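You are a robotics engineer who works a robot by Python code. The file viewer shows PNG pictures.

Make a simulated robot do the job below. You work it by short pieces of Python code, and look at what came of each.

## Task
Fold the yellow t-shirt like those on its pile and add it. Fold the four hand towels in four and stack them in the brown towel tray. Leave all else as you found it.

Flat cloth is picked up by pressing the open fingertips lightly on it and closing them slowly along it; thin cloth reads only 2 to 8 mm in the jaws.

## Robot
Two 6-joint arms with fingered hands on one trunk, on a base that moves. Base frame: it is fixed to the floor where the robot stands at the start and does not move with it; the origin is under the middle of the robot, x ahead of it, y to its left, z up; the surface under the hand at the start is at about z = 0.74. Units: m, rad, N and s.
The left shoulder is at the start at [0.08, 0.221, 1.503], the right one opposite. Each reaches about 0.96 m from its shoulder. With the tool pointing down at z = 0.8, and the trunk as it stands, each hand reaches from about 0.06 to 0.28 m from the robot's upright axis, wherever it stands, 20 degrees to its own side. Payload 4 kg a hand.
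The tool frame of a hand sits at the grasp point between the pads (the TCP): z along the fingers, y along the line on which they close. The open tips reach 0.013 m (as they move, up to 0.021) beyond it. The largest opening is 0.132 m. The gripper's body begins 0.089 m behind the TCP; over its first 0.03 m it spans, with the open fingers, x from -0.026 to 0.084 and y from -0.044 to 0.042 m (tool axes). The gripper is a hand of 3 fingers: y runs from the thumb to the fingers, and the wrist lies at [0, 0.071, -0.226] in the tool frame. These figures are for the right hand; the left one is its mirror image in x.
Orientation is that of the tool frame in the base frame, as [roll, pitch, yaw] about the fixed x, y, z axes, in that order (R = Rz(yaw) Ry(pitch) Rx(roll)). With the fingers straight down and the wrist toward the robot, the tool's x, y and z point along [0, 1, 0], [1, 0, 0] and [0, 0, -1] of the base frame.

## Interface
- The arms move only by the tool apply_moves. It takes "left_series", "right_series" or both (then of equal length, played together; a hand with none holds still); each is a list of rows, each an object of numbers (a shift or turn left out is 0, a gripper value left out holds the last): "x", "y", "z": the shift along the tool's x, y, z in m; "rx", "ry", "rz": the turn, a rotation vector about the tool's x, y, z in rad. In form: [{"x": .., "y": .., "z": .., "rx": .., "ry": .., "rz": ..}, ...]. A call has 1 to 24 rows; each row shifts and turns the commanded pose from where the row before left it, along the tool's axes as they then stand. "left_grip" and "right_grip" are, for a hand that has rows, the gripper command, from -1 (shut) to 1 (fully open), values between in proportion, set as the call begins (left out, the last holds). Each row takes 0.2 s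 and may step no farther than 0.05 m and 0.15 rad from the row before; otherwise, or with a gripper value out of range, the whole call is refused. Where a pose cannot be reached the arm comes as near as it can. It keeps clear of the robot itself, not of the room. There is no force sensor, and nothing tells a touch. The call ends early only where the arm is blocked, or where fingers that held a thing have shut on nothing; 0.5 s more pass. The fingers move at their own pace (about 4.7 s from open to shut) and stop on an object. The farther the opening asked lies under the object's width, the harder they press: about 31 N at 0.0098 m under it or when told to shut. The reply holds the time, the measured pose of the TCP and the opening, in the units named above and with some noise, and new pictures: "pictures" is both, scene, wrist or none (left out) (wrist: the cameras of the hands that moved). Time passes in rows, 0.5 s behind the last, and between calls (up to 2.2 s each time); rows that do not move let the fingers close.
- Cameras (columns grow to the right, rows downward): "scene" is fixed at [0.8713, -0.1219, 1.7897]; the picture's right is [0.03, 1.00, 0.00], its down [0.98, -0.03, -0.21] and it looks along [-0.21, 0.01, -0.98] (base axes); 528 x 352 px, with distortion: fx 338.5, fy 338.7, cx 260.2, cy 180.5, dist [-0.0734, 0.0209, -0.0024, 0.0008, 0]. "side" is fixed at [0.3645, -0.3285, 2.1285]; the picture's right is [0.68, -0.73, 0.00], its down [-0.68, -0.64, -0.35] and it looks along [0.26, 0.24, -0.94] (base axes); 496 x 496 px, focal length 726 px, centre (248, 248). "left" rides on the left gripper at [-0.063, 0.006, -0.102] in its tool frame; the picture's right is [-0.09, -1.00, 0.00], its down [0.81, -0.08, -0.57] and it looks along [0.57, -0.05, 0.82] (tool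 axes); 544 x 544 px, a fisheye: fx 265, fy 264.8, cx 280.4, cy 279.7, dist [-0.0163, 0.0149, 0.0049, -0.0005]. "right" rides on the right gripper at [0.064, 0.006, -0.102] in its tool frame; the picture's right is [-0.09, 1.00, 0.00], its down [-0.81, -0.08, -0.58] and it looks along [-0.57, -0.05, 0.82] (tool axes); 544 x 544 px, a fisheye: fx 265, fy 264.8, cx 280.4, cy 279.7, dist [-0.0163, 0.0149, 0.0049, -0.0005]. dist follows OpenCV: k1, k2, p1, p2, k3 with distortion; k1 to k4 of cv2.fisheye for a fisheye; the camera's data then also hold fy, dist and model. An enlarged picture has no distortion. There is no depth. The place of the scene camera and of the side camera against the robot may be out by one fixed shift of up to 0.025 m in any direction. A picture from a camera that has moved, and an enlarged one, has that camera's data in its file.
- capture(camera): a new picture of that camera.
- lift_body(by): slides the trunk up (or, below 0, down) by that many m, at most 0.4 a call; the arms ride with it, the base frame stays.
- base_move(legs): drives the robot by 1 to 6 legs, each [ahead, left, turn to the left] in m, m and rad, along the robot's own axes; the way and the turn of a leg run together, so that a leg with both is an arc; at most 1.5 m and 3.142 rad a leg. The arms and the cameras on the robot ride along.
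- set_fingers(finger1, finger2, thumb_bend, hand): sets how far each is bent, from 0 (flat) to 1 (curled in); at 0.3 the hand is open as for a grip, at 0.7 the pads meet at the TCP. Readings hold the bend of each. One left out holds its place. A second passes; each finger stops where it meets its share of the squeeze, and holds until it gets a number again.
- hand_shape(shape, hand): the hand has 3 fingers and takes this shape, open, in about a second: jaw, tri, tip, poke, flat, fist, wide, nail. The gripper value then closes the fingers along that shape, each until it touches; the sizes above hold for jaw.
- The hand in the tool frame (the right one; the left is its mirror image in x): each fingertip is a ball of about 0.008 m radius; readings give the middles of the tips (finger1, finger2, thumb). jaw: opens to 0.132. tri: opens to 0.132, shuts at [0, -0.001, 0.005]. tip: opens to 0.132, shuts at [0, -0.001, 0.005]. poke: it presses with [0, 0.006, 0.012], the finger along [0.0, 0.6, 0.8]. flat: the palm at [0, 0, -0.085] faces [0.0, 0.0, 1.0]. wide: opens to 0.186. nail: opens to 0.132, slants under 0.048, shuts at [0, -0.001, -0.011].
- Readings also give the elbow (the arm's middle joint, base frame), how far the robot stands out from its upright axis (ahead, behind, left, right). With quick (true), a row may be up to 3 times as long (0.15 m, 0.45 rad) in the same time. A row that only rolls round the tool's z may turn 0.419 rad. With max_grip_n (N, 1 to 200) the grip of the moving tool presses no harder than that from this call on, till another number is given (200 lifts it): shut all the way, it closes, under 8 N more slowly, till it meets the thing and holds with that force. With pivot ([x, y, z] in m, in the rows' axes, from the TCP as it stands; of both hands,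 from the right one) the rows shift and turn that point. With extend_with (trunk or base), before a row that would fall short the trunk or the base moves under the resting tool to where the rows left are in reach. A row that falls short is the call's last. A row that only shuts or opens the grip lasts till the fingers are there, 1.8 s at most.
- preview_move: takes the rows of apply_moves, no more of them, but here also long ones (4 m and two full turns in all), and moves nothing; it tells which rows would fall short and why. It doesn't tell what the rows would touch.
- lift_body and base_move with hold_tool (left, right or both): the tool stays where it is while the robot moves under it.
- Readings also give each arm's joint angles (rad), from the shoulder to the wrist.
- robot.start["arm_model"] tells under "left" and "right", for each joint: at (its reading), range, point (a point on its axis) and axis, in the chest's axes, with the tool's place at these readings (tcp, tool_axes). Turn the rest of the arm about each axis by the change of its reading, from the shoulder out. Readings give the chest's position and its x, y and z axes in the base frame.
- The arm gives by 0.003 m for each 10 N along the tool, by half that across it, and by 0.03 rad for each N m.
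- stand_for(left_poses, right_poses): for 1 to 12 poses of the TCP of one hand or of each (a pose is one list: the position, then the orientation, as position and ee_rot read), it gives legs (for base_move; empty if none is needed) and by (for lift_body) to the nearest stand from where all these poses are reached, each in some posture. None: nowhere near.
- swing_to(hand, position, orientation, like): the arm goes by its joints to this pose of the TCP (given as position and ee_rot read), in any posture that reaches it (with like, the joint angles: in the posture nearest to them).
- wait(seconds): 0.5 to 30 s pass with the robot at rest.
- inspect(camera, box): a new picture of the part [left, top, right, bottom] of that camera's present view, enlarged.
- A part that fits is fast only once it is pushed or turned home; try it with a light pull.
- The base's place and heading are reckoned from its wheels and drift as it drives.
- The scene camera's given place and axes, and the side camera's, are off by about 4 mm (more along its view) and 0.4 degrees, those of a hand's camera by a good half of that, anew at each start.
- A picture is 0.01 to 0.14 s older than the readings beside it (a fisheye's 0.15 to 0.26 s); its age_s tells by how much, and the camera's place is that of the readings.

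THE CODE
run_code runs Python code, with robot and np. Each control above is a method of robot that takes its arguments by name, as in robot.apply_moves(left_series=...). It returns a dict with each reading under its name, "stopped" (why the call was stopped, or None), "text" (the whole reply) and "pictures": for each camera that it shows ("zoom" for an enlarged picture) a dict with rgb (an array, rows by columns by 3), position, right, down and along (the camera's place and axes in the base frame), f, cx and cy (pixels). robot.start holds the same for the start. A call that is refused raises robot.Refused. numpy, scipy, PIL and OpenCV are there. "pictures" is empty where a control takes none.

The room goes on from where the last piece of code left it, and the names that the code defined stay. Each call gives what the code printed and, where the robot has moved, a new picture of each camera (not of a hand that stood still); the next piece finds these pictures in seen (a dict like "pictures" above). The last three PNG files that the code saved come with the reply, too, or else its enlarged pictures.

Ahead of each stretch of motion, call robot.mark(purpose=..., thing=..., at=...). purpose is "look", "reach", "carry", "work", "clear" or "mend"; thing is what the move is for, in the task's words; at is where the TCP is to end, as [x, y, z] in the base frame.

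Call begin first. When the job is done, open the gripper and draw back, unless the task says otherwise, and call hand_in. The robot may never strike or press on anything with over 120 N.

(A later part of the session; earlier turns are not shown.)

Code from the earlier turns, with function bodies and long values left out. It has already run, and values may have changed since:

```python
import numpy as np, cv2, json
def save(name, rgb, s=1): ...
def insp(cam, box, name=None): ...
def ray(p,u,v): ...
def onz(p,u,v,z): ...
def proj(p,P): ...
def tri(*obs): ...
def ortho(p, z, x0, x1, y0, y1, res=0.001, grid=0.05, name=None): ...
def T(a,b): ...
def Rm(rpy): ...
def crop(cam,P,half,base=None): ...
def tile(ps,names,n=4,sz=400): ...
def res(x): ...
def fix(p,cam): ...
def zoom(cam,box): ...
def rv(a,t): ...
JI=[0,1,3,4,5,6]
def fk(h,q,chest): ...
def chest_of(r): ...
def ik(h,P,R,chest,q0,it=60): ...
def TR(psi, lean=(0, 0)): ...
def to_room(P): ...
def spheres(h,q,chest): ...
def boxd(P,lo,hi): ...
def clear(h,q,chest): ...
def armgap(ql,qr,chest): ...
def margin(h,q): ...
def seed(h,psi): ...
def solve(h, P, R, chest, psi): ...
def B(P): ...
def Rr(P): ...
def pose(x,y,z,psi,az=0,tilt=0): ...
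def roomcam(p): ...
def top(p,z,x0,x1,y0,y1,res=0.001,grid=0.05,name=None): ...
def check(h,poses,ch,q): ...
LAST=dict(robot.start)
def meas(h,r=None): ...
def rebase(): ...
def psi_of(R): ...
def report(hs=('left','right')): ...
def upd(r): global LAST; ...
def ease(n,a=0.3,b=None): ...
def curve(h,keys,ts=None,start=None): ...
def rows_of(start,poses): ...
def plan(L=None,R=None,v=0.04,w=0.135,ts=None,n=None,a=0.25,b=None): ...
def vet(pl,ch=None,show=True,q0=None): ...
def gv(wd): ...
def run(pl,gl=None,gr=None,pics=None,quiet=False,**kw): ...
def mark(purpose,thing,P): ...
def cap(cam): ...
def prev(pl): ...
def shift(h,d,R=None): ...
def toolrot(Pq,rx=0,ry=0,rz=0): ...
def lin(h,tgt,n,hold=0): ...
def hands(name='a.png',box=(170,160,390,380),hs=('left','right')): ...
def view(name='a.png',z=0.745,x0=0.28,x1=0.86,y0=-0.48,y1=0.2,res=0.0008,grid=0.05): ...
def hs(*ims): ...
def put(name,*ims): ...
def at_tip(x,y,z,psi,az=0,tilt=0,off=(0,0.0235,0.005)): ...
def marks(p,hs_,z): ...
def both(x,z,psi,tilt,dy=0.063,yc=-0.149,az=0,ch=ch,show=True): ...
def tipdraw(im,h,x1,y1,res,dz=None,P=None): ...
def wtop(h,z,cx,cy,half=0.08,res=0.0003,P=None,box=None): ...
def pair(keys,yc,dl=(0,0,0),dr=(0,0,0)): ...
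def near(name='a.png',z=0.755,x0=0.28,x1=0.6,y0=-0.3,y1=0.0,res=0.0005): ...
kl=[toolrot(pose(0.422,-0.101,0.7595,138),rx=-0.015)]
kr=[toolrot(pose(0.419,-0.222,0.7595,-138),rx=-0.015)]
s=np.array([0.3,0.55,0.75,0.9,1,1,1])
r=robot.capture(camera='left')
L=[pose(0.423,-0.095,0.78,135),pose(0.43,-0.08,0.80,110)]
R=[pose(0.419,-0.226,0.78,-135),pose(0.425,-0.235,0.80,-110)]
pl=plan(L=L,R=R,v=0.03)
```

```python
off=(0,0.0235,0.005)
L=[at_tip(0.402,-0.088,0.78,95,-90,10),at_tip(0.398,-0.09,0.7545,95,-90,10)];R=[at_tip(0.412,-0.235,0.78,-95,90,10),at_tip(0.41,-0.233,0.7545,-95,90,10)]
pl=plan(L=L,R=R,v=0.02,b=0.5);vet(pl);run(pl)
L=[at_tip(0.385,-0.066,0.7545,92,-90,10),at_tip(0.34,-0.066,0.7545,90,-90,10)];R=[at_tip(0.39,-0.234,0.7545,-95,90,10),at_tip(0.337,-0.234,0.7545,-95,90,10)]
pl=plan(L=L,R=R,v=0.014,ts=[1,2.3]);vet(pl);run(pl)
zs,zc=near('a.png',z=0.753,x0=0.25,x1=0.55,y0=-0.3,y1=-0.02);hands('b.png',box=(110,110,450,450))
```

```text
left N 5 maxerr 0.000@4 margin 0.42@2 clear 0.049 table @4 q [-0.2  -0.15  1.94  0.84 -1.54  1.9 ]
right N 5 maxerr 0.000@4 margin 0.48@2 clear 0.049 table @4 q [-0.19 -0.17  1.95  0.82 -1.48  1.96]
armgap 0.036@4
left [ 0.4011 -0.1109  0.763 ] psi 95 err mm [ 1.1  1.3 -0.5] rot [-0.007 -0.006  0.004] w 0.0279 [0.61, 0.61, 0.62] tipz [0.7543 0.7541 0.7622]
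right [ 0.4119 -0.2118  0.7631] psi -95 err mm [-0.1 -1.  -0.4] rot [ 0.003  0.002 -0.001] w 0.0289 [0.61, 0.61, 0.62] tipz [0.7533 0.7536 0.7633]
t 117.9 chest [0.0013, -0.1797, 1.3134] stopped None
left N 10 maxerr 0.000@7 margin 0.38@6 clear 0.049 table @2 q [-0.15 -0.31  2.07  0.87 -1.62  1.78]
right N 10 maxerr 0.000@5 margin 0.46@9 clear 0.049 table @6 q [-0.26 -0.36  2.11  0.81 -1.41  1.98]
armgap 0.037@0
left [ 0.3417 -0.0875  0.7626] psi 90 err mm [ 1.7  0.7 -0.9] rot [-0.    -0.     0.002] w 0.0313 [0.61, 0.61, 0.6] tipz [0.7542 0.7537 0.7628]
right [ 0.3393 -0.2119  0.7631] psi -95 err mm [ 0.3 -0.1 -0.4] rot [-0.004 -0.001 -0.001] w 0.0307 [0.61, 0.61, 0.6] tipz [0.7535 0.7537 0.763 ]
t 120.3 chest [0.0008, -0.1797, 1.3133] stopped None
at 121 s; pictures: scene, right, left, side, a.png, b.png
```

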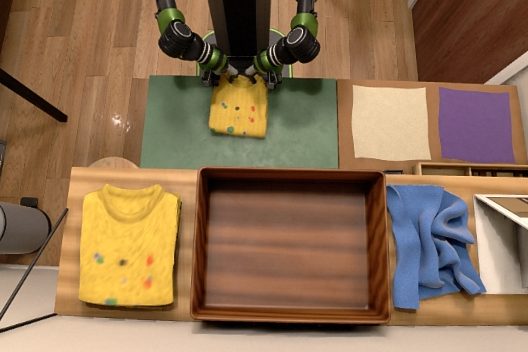

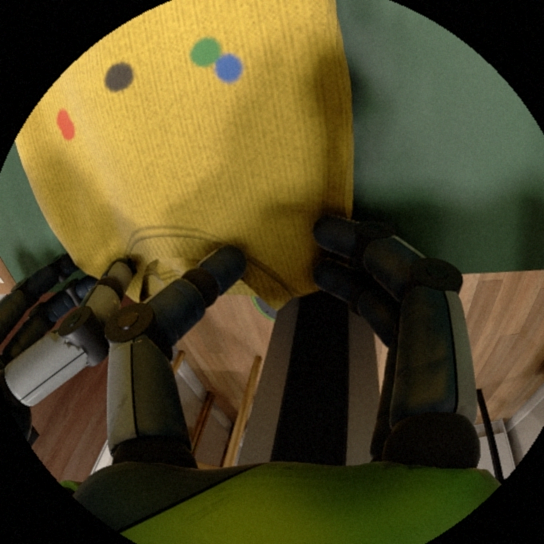

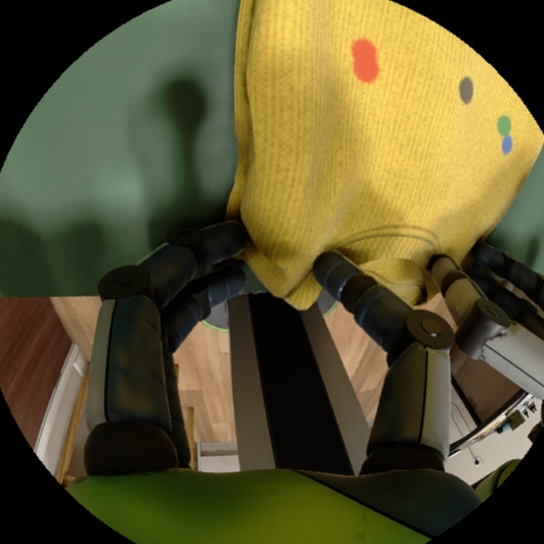

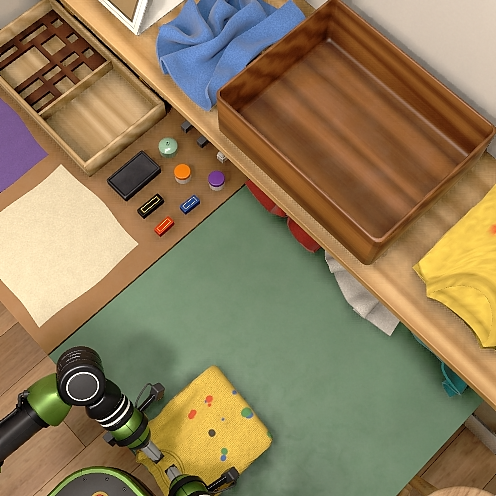

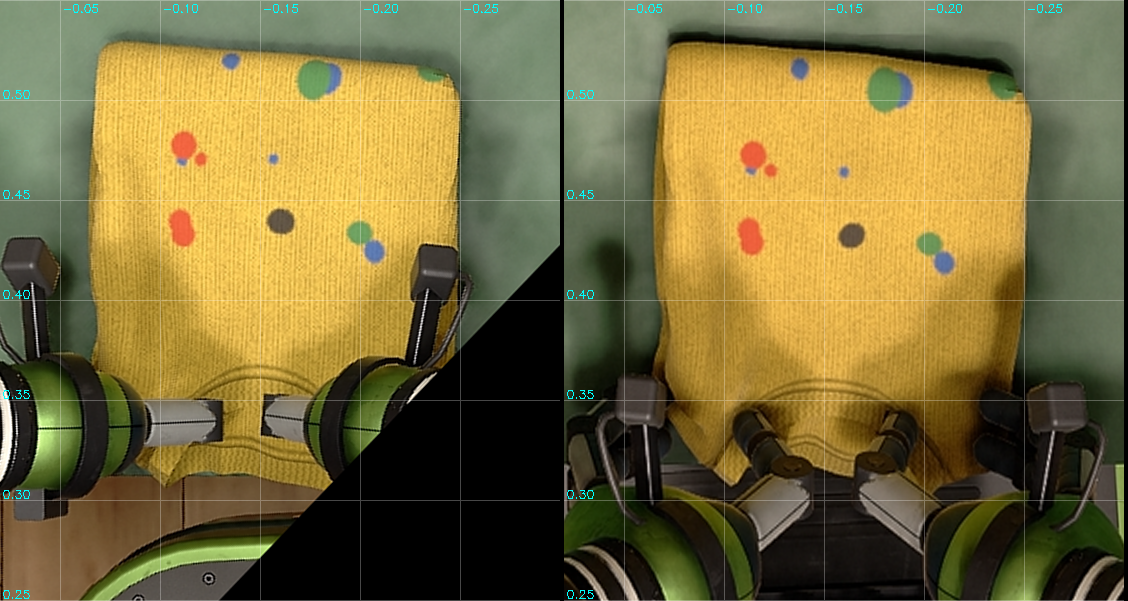

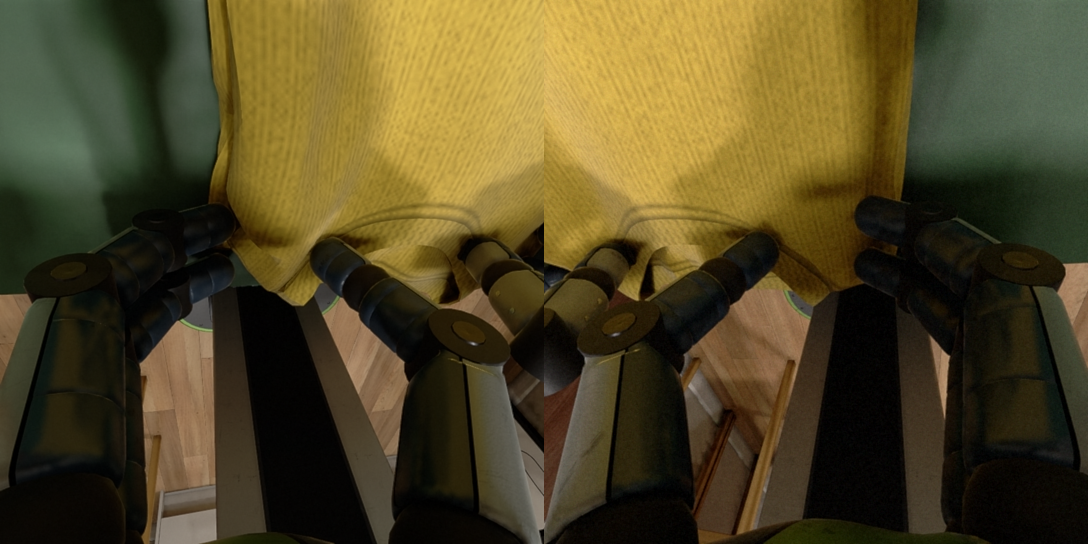

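```python
def fl(h,x,y,z,tilt,s=25):
    a=-s if h=='left' else s
    return pose(x,y,z,a,a,tilt)
def flat_eval(ch,x,z,t,yc,dy=0.062,s=25):
    out=[];Q={}
    for h,sg in(('left',1),('right',-1)):
        P,R=fl(h,x,yc+sg*dy,z,t,s);q,e=ik(h,P,R,ch,np.array([-0.3*1,-0.3,0,2.0,0,-1.2,0]),100);Q[h]=q
        _,_,pts,_=fk(h,q,ch)
        out.append('e%.3f m%.2f %s %.3f %s el%s'%(e,margin(h,q),np.round(q[JI],2),*clear(h,q,ch),np.round(pts[3]-ch[0],2)))
    print((x,z,t),'gap %.3f'%armgap(Q['left'],Q['right'],ch));print('     ',out[0]);print('     ',out[1])
for bx,H in[(-0.1,1.313),(-0.17,1.313),(-0.17,1.25)]:
    ch=(np.array([bx,-0.18,H]),np.eye(3));print('BASE',bx,H)
    for x,z,t in[(0.285,0.715,80),(0.298,0.748,75),(0.42,0.95,60)]: flat_eval(ch,x,z,t,-0.156)
for bx,H in[(0.06,1.5),(0.06,1.58),(0.1,1.55)]:
    ch=(np.array([bx,-0.18,H]),np.eye(3));print('BASE',bx,H)
    for x,z,t in[(0.62,1.38,75),(0.985,1.36,70),(0.985,1.36,85),(0.795,1.175,50)]: flat_eval(ch,x,z,t,-0.325)
```

```text
BASE -0.1 1.313
(0.285, 0.715, 80) gap 0.050
      e0.000 m0.56 [-0.42 -0.59  1.8   0.09 -0.51 -0.13] 0.051 table el[-0.09  0.29 -0.33]
      e0.000 m0.58 [-0.71 -0.57  1.79 -0.38 -0.58  0.58] 0.051 table el[-0.05 -0.33 -0.34]
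(0.298, 0.748, 75) gap 0.048
      e0.000 m0.56 [-0.39 -0.59  1.96  0.08 -0.76 -0.14] 0.049 table el[-0.09  0.29 -0.33]
      e0.000 m0.58 [-0.63 -0.58  1.95 -0.19 -0.79  0.34] 0.049 table el[-0.06 -0.32 -0.33]
(0.42, 0.95, 60) gap 0.037
      e0.000 m0.09 [-0.27 -0.05  2.3   0.08 -1.91 -0.18] 0.197 table el[ 0.09  0.22 -0.38]
      e0.000 m0.10 [-0.34 -0.07  2.32  0.02 -1.91 -0.04] 0.197 table el[ 0.09 -0.22 -0.38]
BASE -0.17 1.313
(0.285, 0.715, 80) gap 0.050
      e0.000 m0.72 [-0.27 -0.43  1.71  0.24 -0.61 -0.37] 0.051 table el[-0.04  0.25 -0.36]
      e0.000 m0.72 [-0.47 -0.43  1.71 -0.1  -0.59  0.15] 0.051 table el[-0.03 -0.28 -0.36]
(0.298, 0.748, 75) gap 0.048
      e0.000 m0.71 [-0.27 -0.42  1.86  0.17 -0.85 -0.29] 0.049 table el[-0.04  0.25 -0.36]
      e0.000 m0.70 [-0.44 -0.42  1.86 -0.04 -0.83  0.07] 0.049 table el[-0.03 -0.27 -0.36]
(0.42, 0.95, 60) gap 0.037
      e0.000 m0.12 [-0.22  0.12  2.11  0.09 -1.89 -0.22] 0.197 table el[ 0.16  0.2  -0.37]
      e0.000 m0.12 [-0.28  0.1   2.13  0.04 -1.88 -0.09] 0.197 table el[ 0.15 -0.2  -0.37]
BASE -0.17 1.25
(0.285, 0.715, 80) gap 0.050
      e0.000 m0.63 [-0.27 -0.48  1.94  0.2  -0.78 -0.31] 0.051 table el[-0.06  0.26 -0.35]
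      e0.000 m0.63 [-0.47 -0.48  1.94 -0.08 -0.76  0.13] 0.051 table el[-0.05 -0.28 -0.35]
(0.298, 0.748, 75) gap 0.048
      e0.000 m0.50 [-0.27 -0.44  2.06  0.15 -1.03 -0.26] 0.049 table el[-0.04  0.26 -0.36]
      e0.000 m0.50 [-0.44 -0.45  2.06 -0.03 -1.01  0.06] 0.049 table el[-0.04 -0.27 -0.35]
(0.42, 0.95, 60) gap 0.033
      e0.027 m0.00 [-0.22  0.22  2.19  0.1  -2.01 -0.2 ] 0.205 table el[ 0.19  0.2  -0.36]
      e0.026 m0.00 [-0.28  0.21  2.21  0.05 -2.01 -0.08] 0.205 table el[ 0.19 -0.19 -0.36]
BASE 0.06 1.5
(0.62, 1.38, 75) gap 0.046
      e0.070 m0.00 [-0.69  0.54  2.25 -0.14 -2.01  0.09] 0.228 trayF el[ 0.25  0.08 -0.3 ]
      e0.160 m0.00 [ 0.36  0.44  2.56  0.64 -2.01 -0.14] 0.310 shelf el[ 0.26 -0.29 -0.32]
(0.985, 1.36, 70) gap 0.045
      e0.000 m0.26 [-0.38  1.43  0.29  0.06 -1.21 -0.11] 0.042 wall el[ 0.43  0.08 -0.01]
      e0.000 m0.36 [ 0.16  1.09  1.01  0.27 -1.64 -0.47] 0.042 wall el[ 0.42 -0.28 -0.14]
(0.985, 1.36, 85) gap 0.051
      e0.000 m0.75 [-0.37  1.12  0.78  0.09 -1.13 -0.12] 0.051 wall el[ 0.41  0.09 -0.13]
      e0.000 m0.59 [ 0.19  0.93  1.17  0.4  -1.42 -0.49] 0.038 stay3 el[ 0.39 -0.28 -0.19]
(0.795, 1.175, 50) gap 0.028
      e0.000 m0.14 [-0.49  0.75  1.3  -0.   -1.87  0.01] 0.005 trayF el[ 0.32  0.09 -0.25]
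      e0.018 m0.00 [ 0.14  0.55  1.65  0.1  -2.01 -0.48] 0.035 pile el[ 0.3  -0.25 -0.3 ]
BASE 0.06 1.58
(0.62, 1.38, 75) gap 0.050
      e0.000 m0.05 [-0.69  0.34  2.22 -0.12 -1.96  0.12] 0.218 trayF el[ 0.2   0.12 -0.34]
      e0.050 m0.00 [ 0.33  0.18  2.49  0.46 -2.01 -0.35] 0.288 shelf el[ 0.18 -0.25 -0.36]
(0.985, 1.36, 70) gap 0.046
      e0.004 m0.25 [-0.38  1.32  0.29  0.06 -1.09 -0.12] 0.046 wall el[ 0.42  0.08 -0.05]
      e0.000 m0.49 [ 0.16  0.99  0.98  0.26 -1.51 -0.5 ] 0.042 wall el[ 0.4  -0.27 -0.17]
(0.985, 1.36, 85) gap 0.051
      e0.000 m0.64 [-0.37  1.06  0.67  0.1  -0.96 -0.14] 0.051 wall el[ 0.4   0.1  -0.15]
      e0.000 m0.74 [ 0.19  0.84  1.1   0.41 -1.27 -0.56] 0.038 stay3 el[ 0.38 -0.28 -0.22]
(0.795, 1.175, 50) gap 0.027
      e0.000 m0.32 [-0.49  0.68  1.18 -0.   -1.68  0.01] 0.005 trayF el[ 0.31  0.1  -0.27]
      e0.000 m0.15 [ 0.14  0.46  1.55  0.09 -1.86 -0.5 ] 0.035 pile el[ 0.27 -0.25 -0.32]
BASE 0.1 1.55
(0.62, 1.38, 75) gap 0.056
      e0.036 m0.00 [-0.76  0.37  2.33 -0.18 -2.01  0.14] 0.221 trayF el[ 0.2   0.11 -0.34]
      e0.092 m0.00 [ 0.39  0.21  2.57  0.56 -2.01 -0.28] 0.279 pile el[ 0.18 -0.26 -0.36]
(0.985, 1.36, 70) gap 0.045
      e0.000 m0.58 [-0.4   1.1   0.85  0.04 -1.42 -0.08] 0.042 wall el[ 0.4   0.09 -0.14]
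      e0.000 m0.32 [ 0.17  0.9   1.25  0.27 -1.69 -0.46] 0.042 wall el[ 0.39 -0.27 -0.2 ]
(0.985, 1.36, 85) gap 0.051
      e0.000 m0.83 [-0.4   0.92  1.04  0.07 -1.18 -0.09] 0.051 wall el[ 0.37  0.1  -0.2 ]
      e0.000 m0.58 [ 0.2   0.76  1.35  0.41 -1.43 -0.5 ] 0.038 stay3 el[ 0.36 -0.28 -0.24]
(0.795, 1.175, 50) gap 0.027
      e0.000 m0.17 [-0.52  0.6   1.41 -0.01 -1.84  0.04] 0.005 trayF el[ 0.29  0.1  -0.29]
      e0.000 m0.01 [ 0.15  0.39  1.75  0.1  -2.   -0.49] 0.035 pile el[ 0.25 -0.25 -0.33]
at 121 s; pictures: none, as the robot has not moved
```

```python
mark('work','yellow t-shirt',at_tip(0.338,-0.082,0.756,90,-90,10))
L=[at_tip(0.35,-0.068,0.778,90,-90,10),at_tip(0.383,-0.08,0.778,90,-90,10),at_tip(0.392,-0.083,0.7555,90,-90,10)]
R=[at_tip(0.347,-0.236,0.778,-93,90,10),at_tip(0.378,-0.234,0.778,-92,90,10),at_tip(0.385,-0.233,0.7555,-92,90,10)]
pl=plan(L=L,R=R,v=0.02,b=0.35);vet(pl);run(pl,gl=0.016,gr=0.016)
pl=plan(L=[shift('left',[-0.056,0,0])],R=[shift('right',[-0.046,0,0])],v=0.014);vet(pl);run(pl,quiet=True)
mark('reach','yellow t-shirt',fl('left',0.295,-0.094,0.745,78,18))
pl=plan(L=[shift('left',[0,0.01,0.03]),pose(0.345,-0.03,0.83,70,-45,15)],R=[shift('right',[0,-0.01,0.03]),pose(0.345,-0.28,0.83,-70,45,15)],v=0.04);vet(pl);run(pl,gl=0.085,gr=0.085)
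zs,zc=near('a.png',z=0.753,x0=0.22,x1=0.52,y0=-0.3,y1=-0.02)
```

```text
left N 8 maxerr 0.000@6 margin 0.34@2 clear 0.050 table @7 q [-0.18 -0.16  1.95  0.86 -1.61  1.82]
right N 8 maxerr 0.000@6 margin 0.42@1 clear 0.050 table @7 q [-0.21 -0.22  2.    0.83 -1.49  1.93]
armgap 0.041@7
left [ 0.3936 -0.1046  0.7649] psi 90 err mm [1.6 0.7 0.4] rot [-0.    -0.     0.001] w 0.0079 [0.7, 0.7, 0.67] tipz [0.7594 0.7595 0.7629]
right [ 0.3858 -0.2106  0.7645] psi -92 err mm [-0.   0.2 -0. ] rot [-0.005  0.004 -0.002] w 0.0155 [0.66, 0.65, 0.65] tipz [0.7571 0.7569 0.7635]
t 122.7 chest [0.0006, -0.1797, 1.3134] stopped None
left N 6 maxerr 0.000@4 margin 0.40@0 clear 0.050 table @2 q [-0.21 -0.31  2.07  0.86 -1.58  1.82]
right N 6 maxerr 0.000@3 margin 0.47@5 clear 0.050 table @0 q [-0.25 -0.34  2.1   0.82 -1.44  1.94]
armgap 0.041@2
left N 6 maxerr 0.000@1 margin 0.00@5 clear 0.064 table @0 q [ 0.07 -0.3   2.26  0.92 -2.    1.4 ]
right N 6 maxerr 0.000@4 margin 0.13@5 clear 0.065 table @0 q [ 0.01 -0.37  2.31  0.89 -1.88  1.48]
armgap 0.049@0
left [ 0.3467 -0.0294  0.829 ] psi 69 err mm [ 1.7  0.6 -1. ] rot [-0.002 -0.001  0.003] w 0.0843 [0.44, 0.44, 0.44] tipz [0.8215 0.8158 0.8303]
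right [ 0.3448 -0.2796  0.8299] psi -69 err mm [-0.2  0.4 -0.1] rot [-0.001  0.     0.002] w 0.0856 [0.44, 0.44, 0.44] tipz [0.8231 0.818  0.8317]
t 126.7 chest [0.0008, -0.1797, 1.3133] stopped None
at 127 s; pictures: scene, right, left, side, a.png
```

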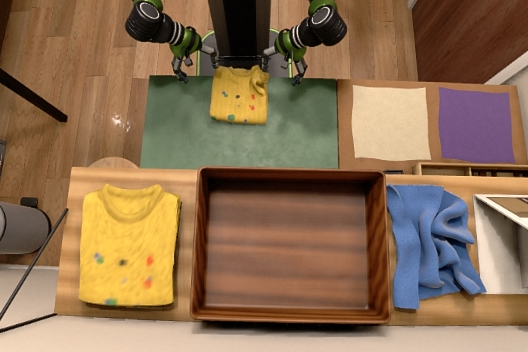

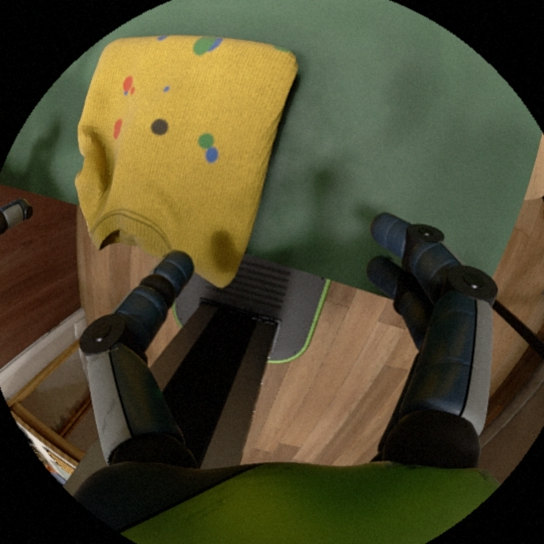

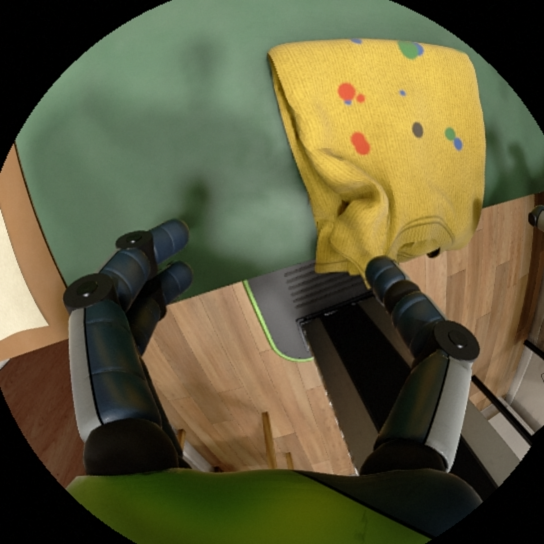

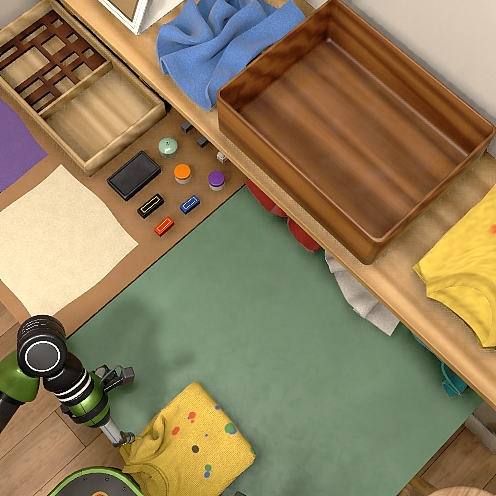

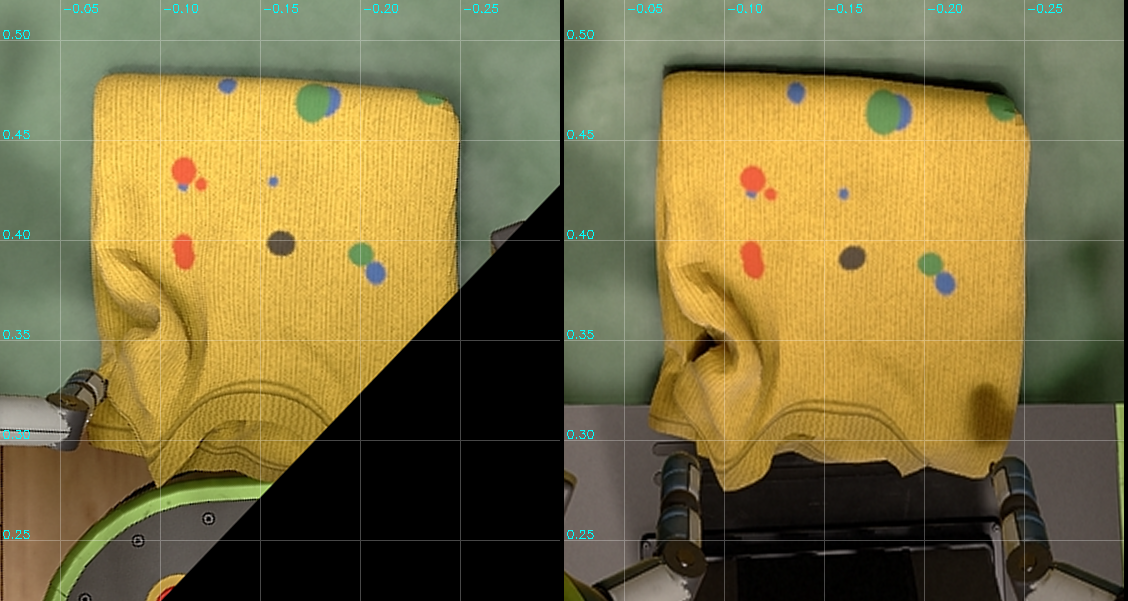

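```python
zl=insp('left',(280,130,440,290));zr=insp('right',(130,170,290,310))
put('a.png',zl['rgb'],zr['rgb'])
put('b.png',top(zl,0.75,0.26,0.42,-0.18,-0.04,0.0003,0.02),top(zr,0.745,0.26,0.42,-0.28,-0.14,0.0003,0.02))
print(Rr(zl['position']),Rr(zr['position']))
```

```text
[ 0.3884 -0.0253  0.9423] [ 0.3865 -0.2831  0.9426]
at 127 s; pictures: a.png, b.png
```

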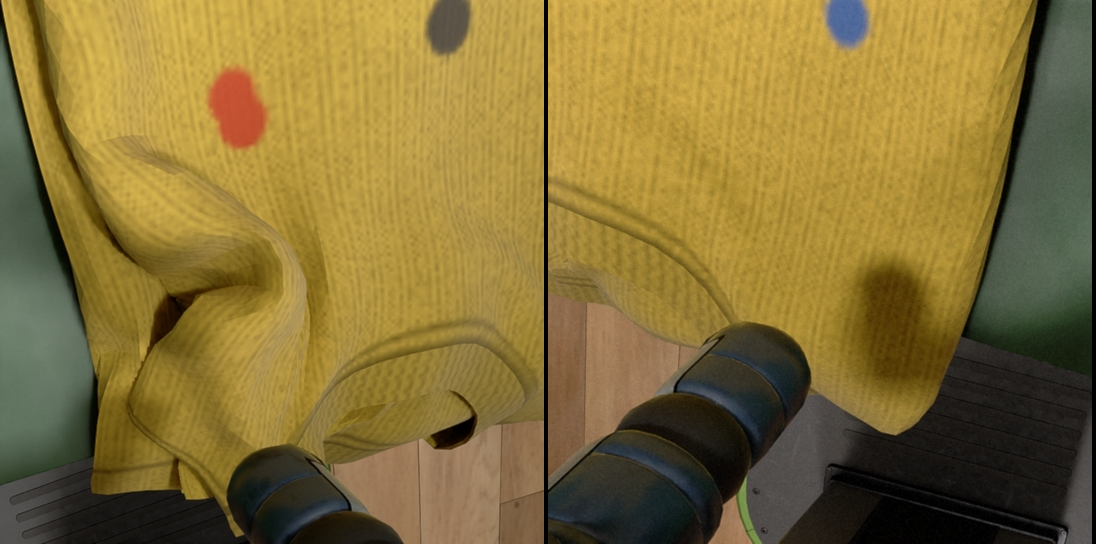

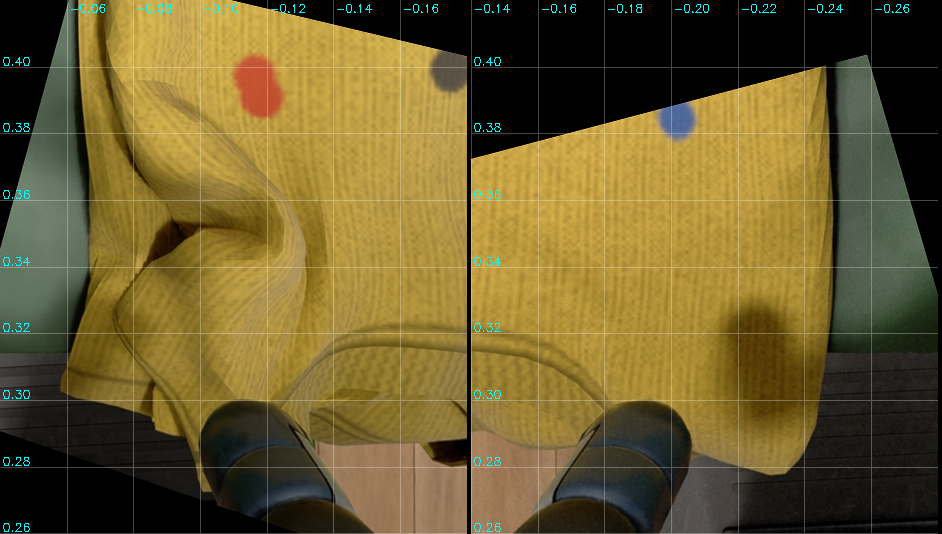

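```python
th=(0,-0.051,0.004)
mark('mend','yellow t-shirt',at_tip(0.305,-0.076,0.764,88,0,4,th))
L=[at_tip(0.385,-0.09,0.79,88,0,6,th),at_tip(0.385,-0.092,0.767,88,0,4,th)];R=[at_tip(0.352,-0.225,0.79,-88,0,6,th),at_tip(0.352,-0.222,0.757,-88,0,4,th)]
pl=plan(L=L,R=R,v=0.022,b=0.4);vet(pl);run(pl,quiet=True)
L=[at_tip(0.35,-0.088,0.7645,88,0,4,th),at_tip(0.312,-0.078,0.7625,88,0,4,th)];R=[at_tip(0.342,-0.222,0.757,-88,0,4,th),at_tip(0.332,-0.222,0.757,-88,0,4,th)]
pl=plan(L=L,R=R,v=0.012,ts=[1,2]);vet(pl);run(pl)
zs,zc=near('a.png',z=0.753,x0=0.22,x1=0.52,y0=-0.3,y1=-0.02)
```

```text
left N 7 maxerr 0.000@6 margin 0.02@0 clear 0.062 table @6 q [-0.1  -0.21  2.05  0.7  -1.72  1.72]
right N 7 maxerr 0.000@0 margin 0.15@0 clear 0.052 table @6 q [-0.16 -0.35  2.14  0.67 -1.58  1.8 ]
armgap 0.149@6
left N 9 maxerr 0.000@4 margin 0.29@0 clear 0.058 table @8 q [-0.06 -0.42  2.2   0.7  -1.7   1.65]
right N 9 maxerr 0.000@0 margin 0.39@8 clear 0.052 table @8 q [-0.18 -0.41  2.18  0.67 -1.56  1.8 ]
armgap 0.149@1
left [ 0.315  -0.0266  0.7653] psi 88 err mm [ 1.5  0.4 -1.3] rot [-0.002 -0.003  0.003] w 0.0844 [0.44, 0.44, 0.44] tipz [0.7612 0.7595 0.7611]
right [ 0.3328 -0.2729  0.7613] psi -88 err mm [-0.7  0.1  0.2] rot [ 0.001  0.002 -0.001] w 0.0855 [0.44, 0.44, 0.44] tipz [0.7578 0.7566 0.7568]
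t 131.2 chest [0.0004, -0.1797, 1.3134] stopped None
at 132 s; pictures: scene, right, left, side, a.png
```

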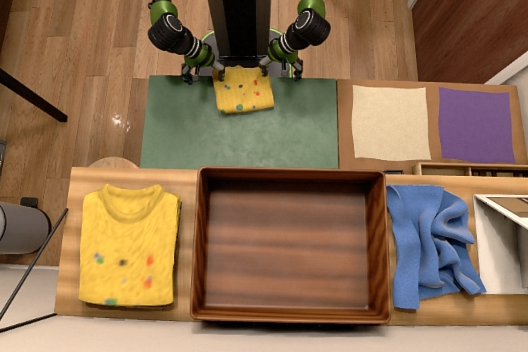

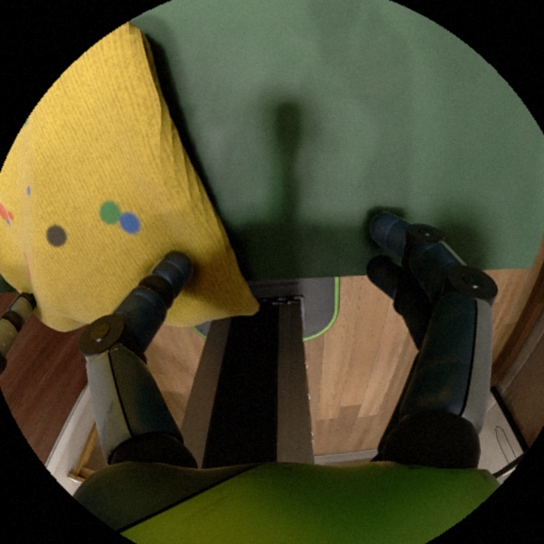

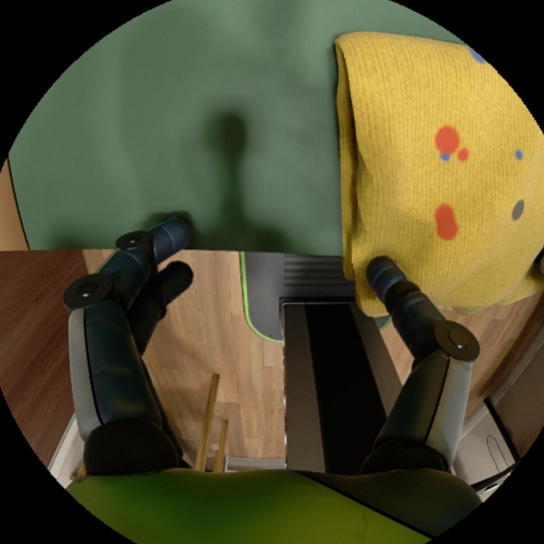

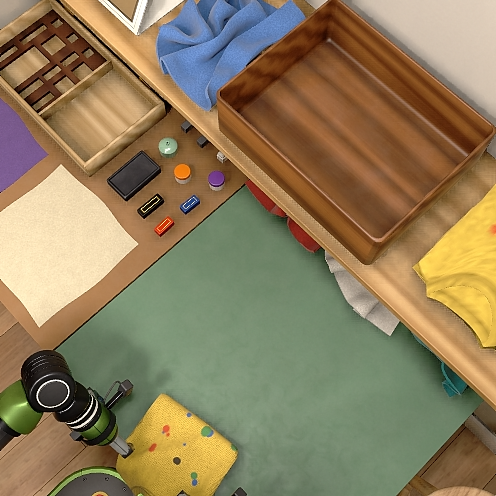

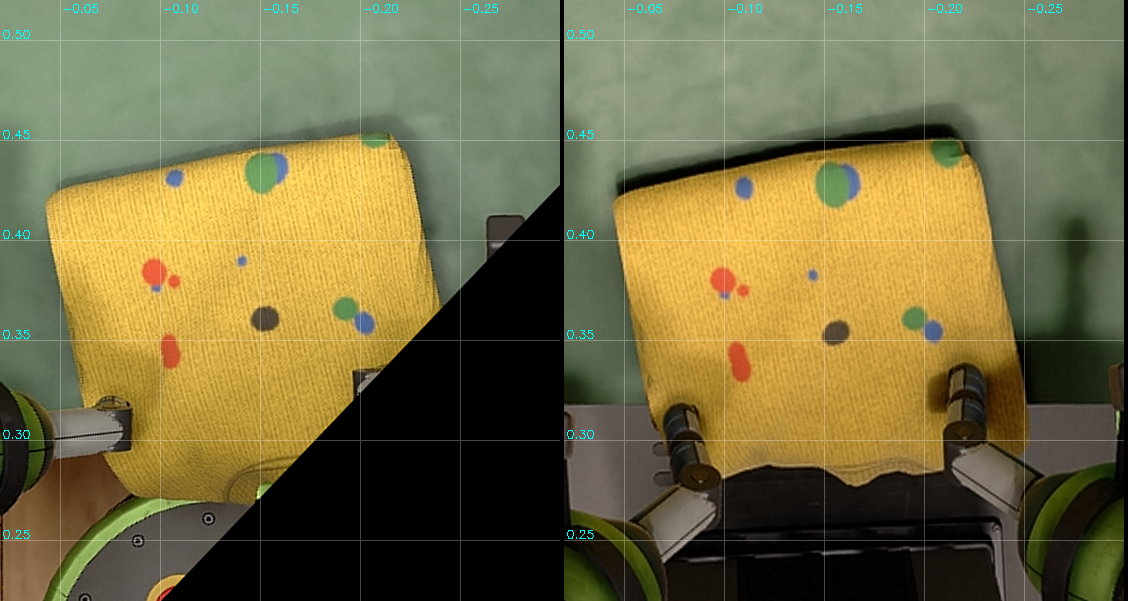

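```python
mark('mend','yellow t-shirt',at_tip(0.357,-0.08,0.7575,88,0,4,th))
L=[at_tip(0.317,-0.078,0.7575,88,0,4,th),at_tip(0.358,-0.078,0.7575,88,0,4,th)];R=[at_tip(0.332,-0.222,0.757,-88,0,4,th),at_tip(0.342,-0.222,0.757,-88,0,4,th)]
pl=plan(L=L,R=R,v=0.01,ts=[1,3.5]);vet(pl);run(pl)
zs,zc=near('a.png',z=0.753,x0=0.22,x1=0.52,y0=-0.3,y1=-0.02)
```

```text
left N 10 maxerr 0.000@7 margin 0.29@9 clear 0.053 table @9 q [-0.06 -0.29  2.09  0.71 -1.72  1.66]
right N 10 maxerr 0.000@3 margin 0.39@0 clear 0.052 table @9 q [-0.17 -0.38  2.16  0.67 -1.57  1.8 ]
armgap 0.160@6
left [ 0.3607 -0.0265  0.7611] psi 88 err mm [ 1.2  0.5 -0.5] rot [-0.004 -0.003  0.001] w 0.0845 [0.44, 0.44, 0.44] tipz [0.7569 0.7552 0.757 ]
right [ 0.3426 -0.2723  0.7615] psi -88 err mm [-0.9  0.7  0.4] rot [-0.001  0.004  0.001] w 0.0848 [0.44, 0.44, 0.44] tipz [0.7581 0.7569 0.7575]
t 134.4 chest [0.0005, -0.1797, 1.3133] stopped None
at 135 s; pictures: scene, right, left, side, a.png
```

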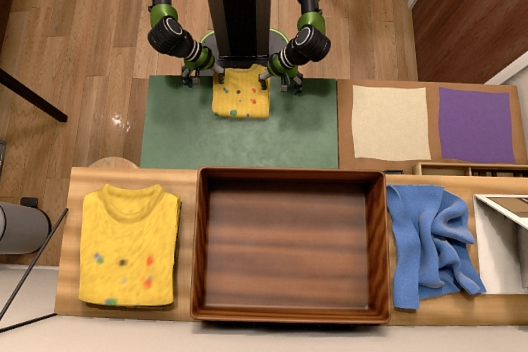

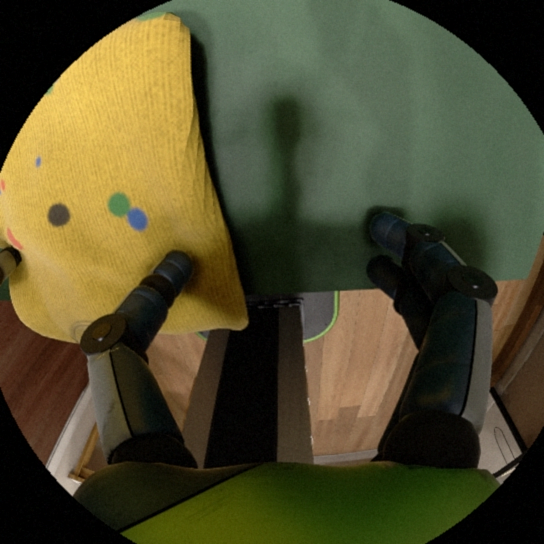

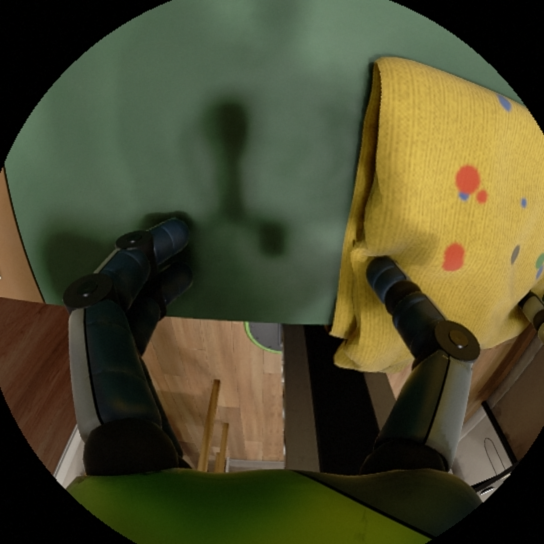

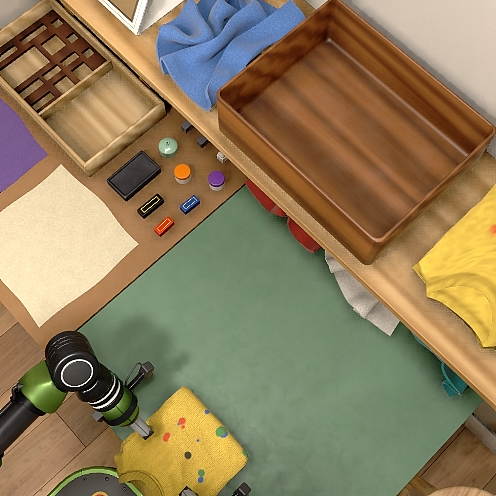

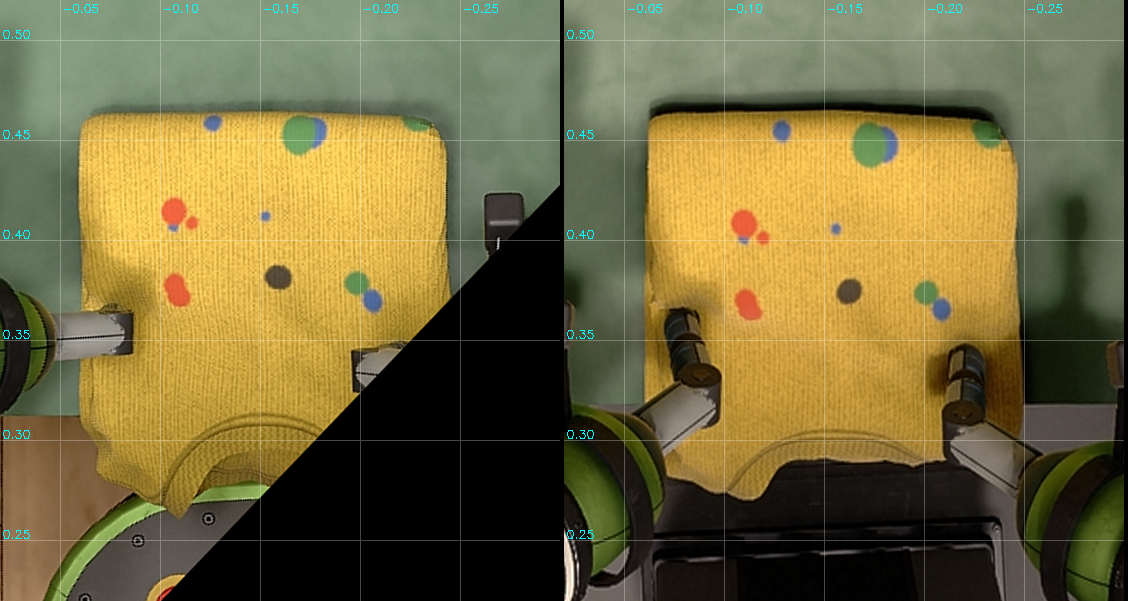

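```python
mark('reach','yellow t-shirt',fl('left',0.295,-0.094,0.745,78,18))
pl=plan(L=[shift('left',[0,0.002,0.02]),pose(0.36,-0.005,0.80,80,-20,16)],R=[shift('right',[0,-0.002,0.02]),pose(0.355,-0.30,0.80,-80,20,16)],v=0.03);vet(pl);run(pl,quiet=True)
r=upd(robot.base_move(legs=[[-0.10,0,0]]));rebase();report();print(LAST['robot x, y, heading'],LAST['stands out'])
def sgn(h): return 1 if h=='left' else -1
pl=plan(L=[pose(0.25,-0.02,0.77,45,-25,42),fl('left',0.215,-0.06,0.725,78,18)],R=[pose(0.245,-0.29,0.77,-40,30,42),fl('right',0.215,-0.255,0.725,78,30)],v=0.03)
vet(pl);prev(pl)
```

```text
left N 4 maxerr 0.000@2 margin 0.19@3 clear 0.071 table @0 q [ 0.11 -0.35  2.22  0.82 -1.81  1.36]
right N 4 maxerr 0.000@2 margin 0.28@2 clear 0.071 table @0 q [ 0.03 -0.44  2.28  0.78 -1.67  1.47]
armgap 0.164@0
left [ 0.2634 -0.0085  0.7984] psi 80 err mm [0. 0. 0.] rot [0. 0. 0.] w 0.0842 [0.44, 0.44, 0.44] tipz [0.7942 0.7878 0.7972]
right [ 0.2572 -0.3041  0.7987] psi -80 err mm [0. 0. 0.] rot [0. 0. 0.] w 0.0845 [0.44, 0.44, 0.45] tipz [0.7954 0.7895 0.797 ]
t 139.2 chest [-0.0969, -0.1792, 1.3133] stopped None
[-0.0985, -0.1773, 0.004] [0.42, 0.29, 0.31, 0.29]
left N 22 maxerr 0.000@15 margin 0.20@0 clear 0.087 table @8 q [-0.78 -0.78  1.91 -0.48 -0.57  0.75]
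right N 22 maxerr 0.000@16 margin 0.29@0 clear 0.089 table @8 q [-0.78 -0.78  1.91 -0.38 -0.52  0.58]
armgap 0.116@21
left hand would fall short: row 9 (row 9: the arm would meet the robot's body; short by 0.004 m and 0.087 rad; another posture of the arm reaches the last pose; with extend_with the robot looks for a place from which the rows are in reach)
left fingertips at the last pose, as now bent (base frame): [[0.221, -0.087, 0.773], [0.23, -0.065, 0.773], [0.205, -0.068, 0.673]]
right fingertips at the last pose, as now bent (base frame): [[0.209, -0.247, 0.773], [0.22, -0.269, 0.773], [0.195, -0.268, 0.674]]
at 139 s; pictures: scene, right, left, side
```

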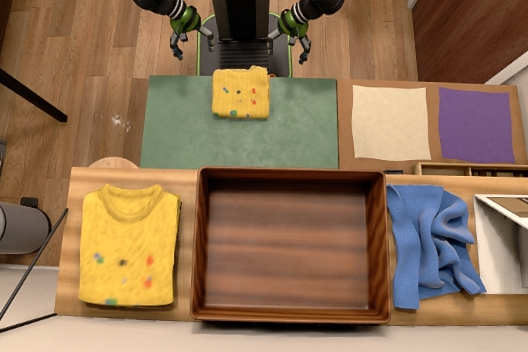

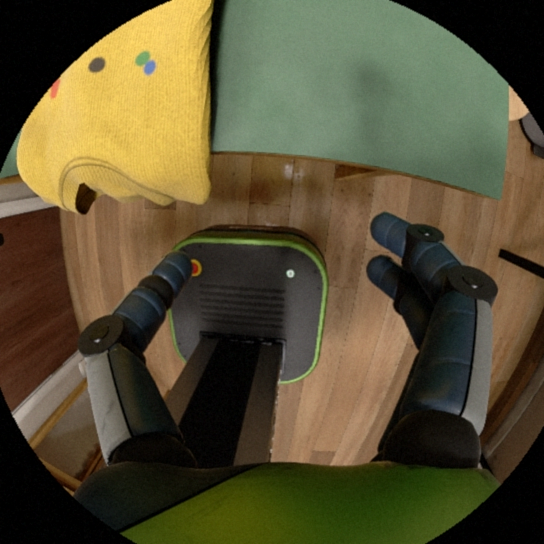

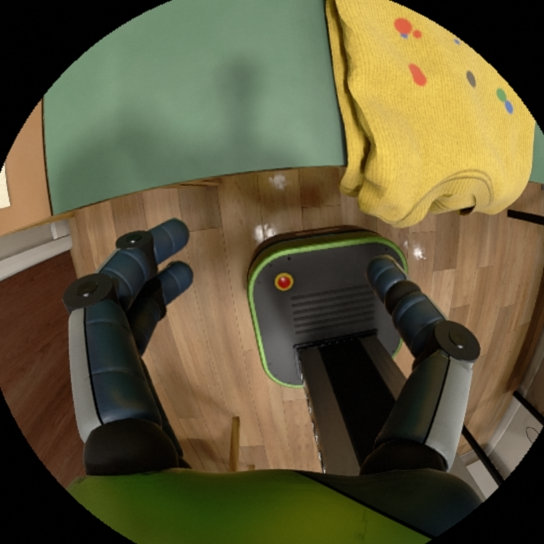

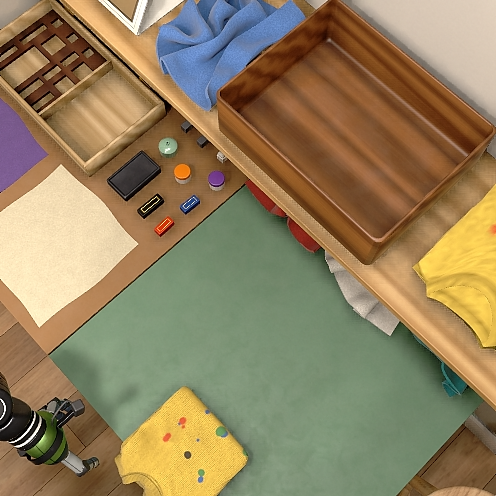

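```python
zl=insp('left',(325,110,544,250));zr=insp('right',(0,100,230,235))
put('a.png',zl['rgb'],zr['rgb'])
put('b.png',top(cap('left'),0.743,0.22,0.5,-0.3,0.05,0.0005,0.02),top(cap('right'),0.743,0.22,0.5,-0.4,-0.05,0.0005,0.02))
for xa,ya in[(0.25,0.14),(0.26,0.15)]:
    pl=plan(L=[pose(0.265,-0.155+ya,0.78,45,-15,42),fl('left',xa,-0.155+ya-0.01,0.73,78,18)],R=[pose(0.26,-0.155-ya,0.78,-40,20,42),fl('right',xa,-0.155-ya+0.01,0.73,78,28)],v=0.03)
    vet(pl);prev(pl)
```

```text
left N 21 maxerr 0.000@1 margin 0.20@0 clear 0.084 table @13 q [-0.09 -0.74  1.92  0.32 -0.56 -0.49]
right N 21 maxerr 0.000@1 margin 0.28@3 clear 0.084 table @15 q [-0.2  -0.75  1.92  0.29 -0.54 -0.43]
armgap 0.157@14
every row is in reach
left fingertips at the last pose, as now bent (base frame): [[0.258, -0.054, 0.778], [0.267, -0.032, 0.778], [0.242, -0.035, 0.678]]
right fingertips at the last pose, as now bent (base frame): [[0.243, -0.28, 0.778], [0.254, -0.301, 0.778], [0.228, -0.3, 0.679]]
left N 21 maxerr 0.000@1 margin 0.20@0 clear 0.079 table @16 q [ 0.03 -0.72  1.91  0.42 -0.62 -0.66]
right N 21 maxerr 0.000@1 margin 0.28@3 clear 0.076 table @20 q [-0.05 -0.73  1.92  0.43 -0.6  -0.67]
armgap 0.182@14
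every row is in reach
left fingertips at the last pose, as now bent (base frame): [[0.269, -0.045, 0.778], [0.277, -0.022, 0.778], [0.252, -0.025, 0.679]]
right fingertips at the last pose, as now bent (base frame): [[0.253, -0.29, 0.778], [0.263, -0.312, 0.778], [0.238, -0.311, 0.679]]
at 139 s; pictures: scene, side, a.png, b.png
```

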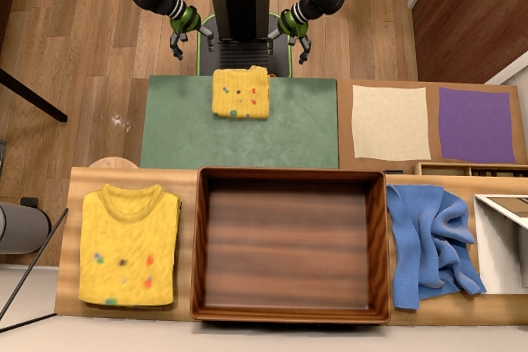

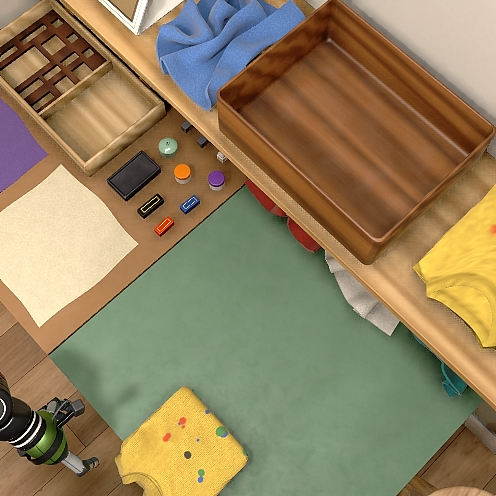

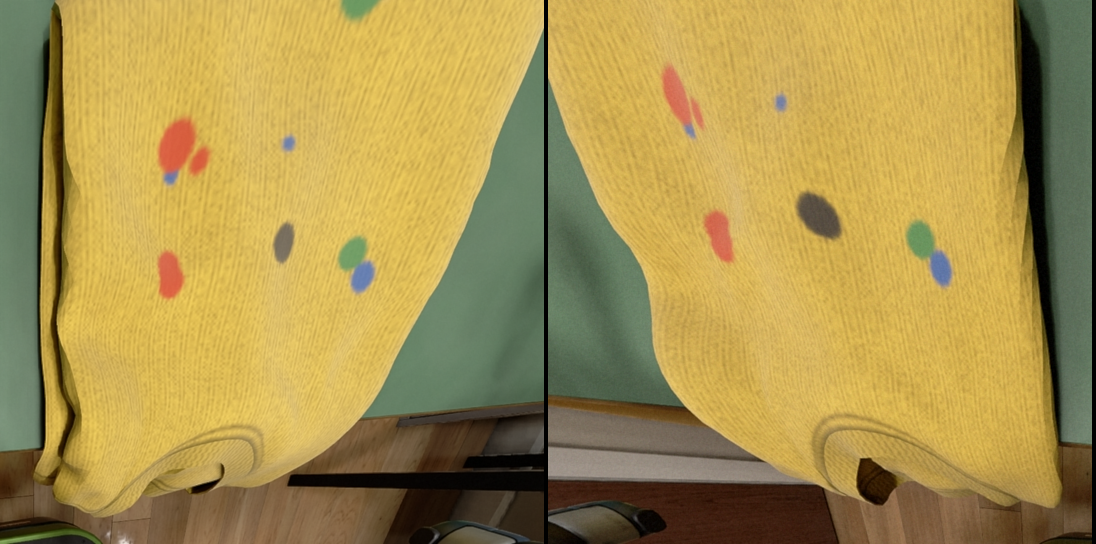

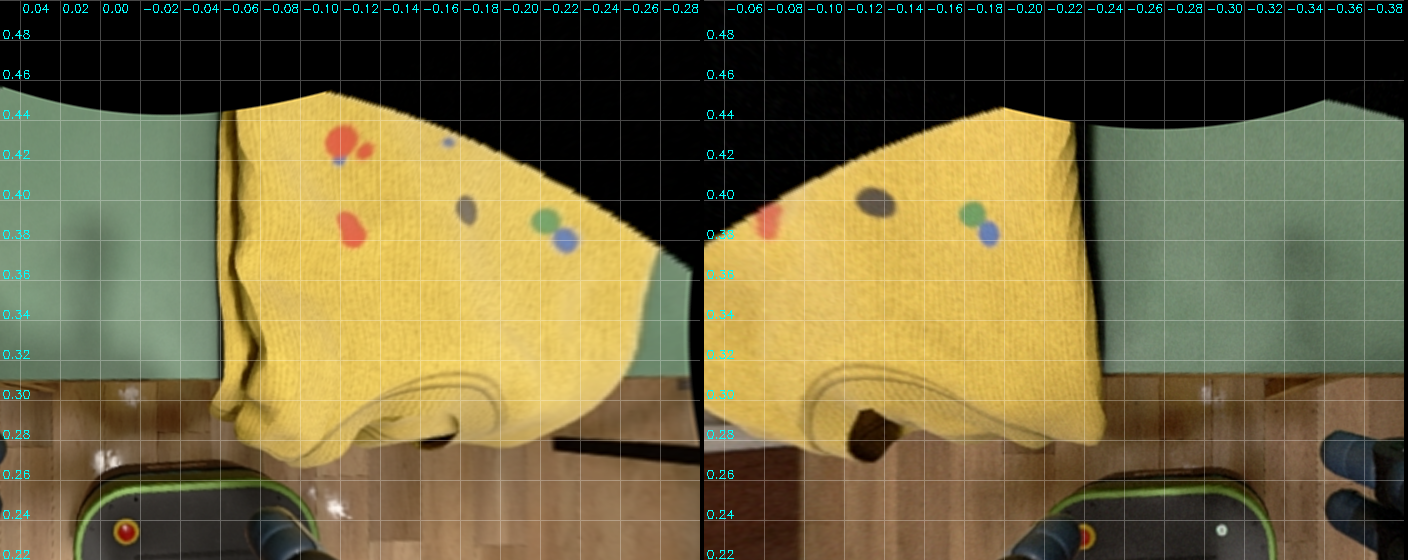

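```python
xa,ya=0.25,0.14
pl=plan(L=[pose(0.265,-0.155+ya,0.78,45,-15,42),fl('left',xa,-0.155+ya-0.01,0.725,78,18)],R=[pose(0.26,-0.155-ya,0.78,-40,20,42),fl('right',xa,-0.155-ya+0.01,0.725,78,28)],v=0.03)
run(pl)
```

```text
left [ 0.2489 -0.0252  0.7254] psi -19 err mm [-1.1 -0.2  0.4] rot [ 0.003 -0.001 -0.001] w 0.0842 [0.44, 0.44, 0.44] tipz [0.7733 0.773  0.6734]
right [ 0.2491 -0.285   0.7254] psi 28 err mm [-0.9 -0.   0.4] rot [ 0.002 -0.003 -0.   ] w 0.0845 [0.44, 0.44, 0.45] tipz [0.7734 0.7728 0.6739]
t 143.9 chest [-0.099, -0.1793, 1.3133] stopped None
at 144 s; pictures: scene, right, left, side
```

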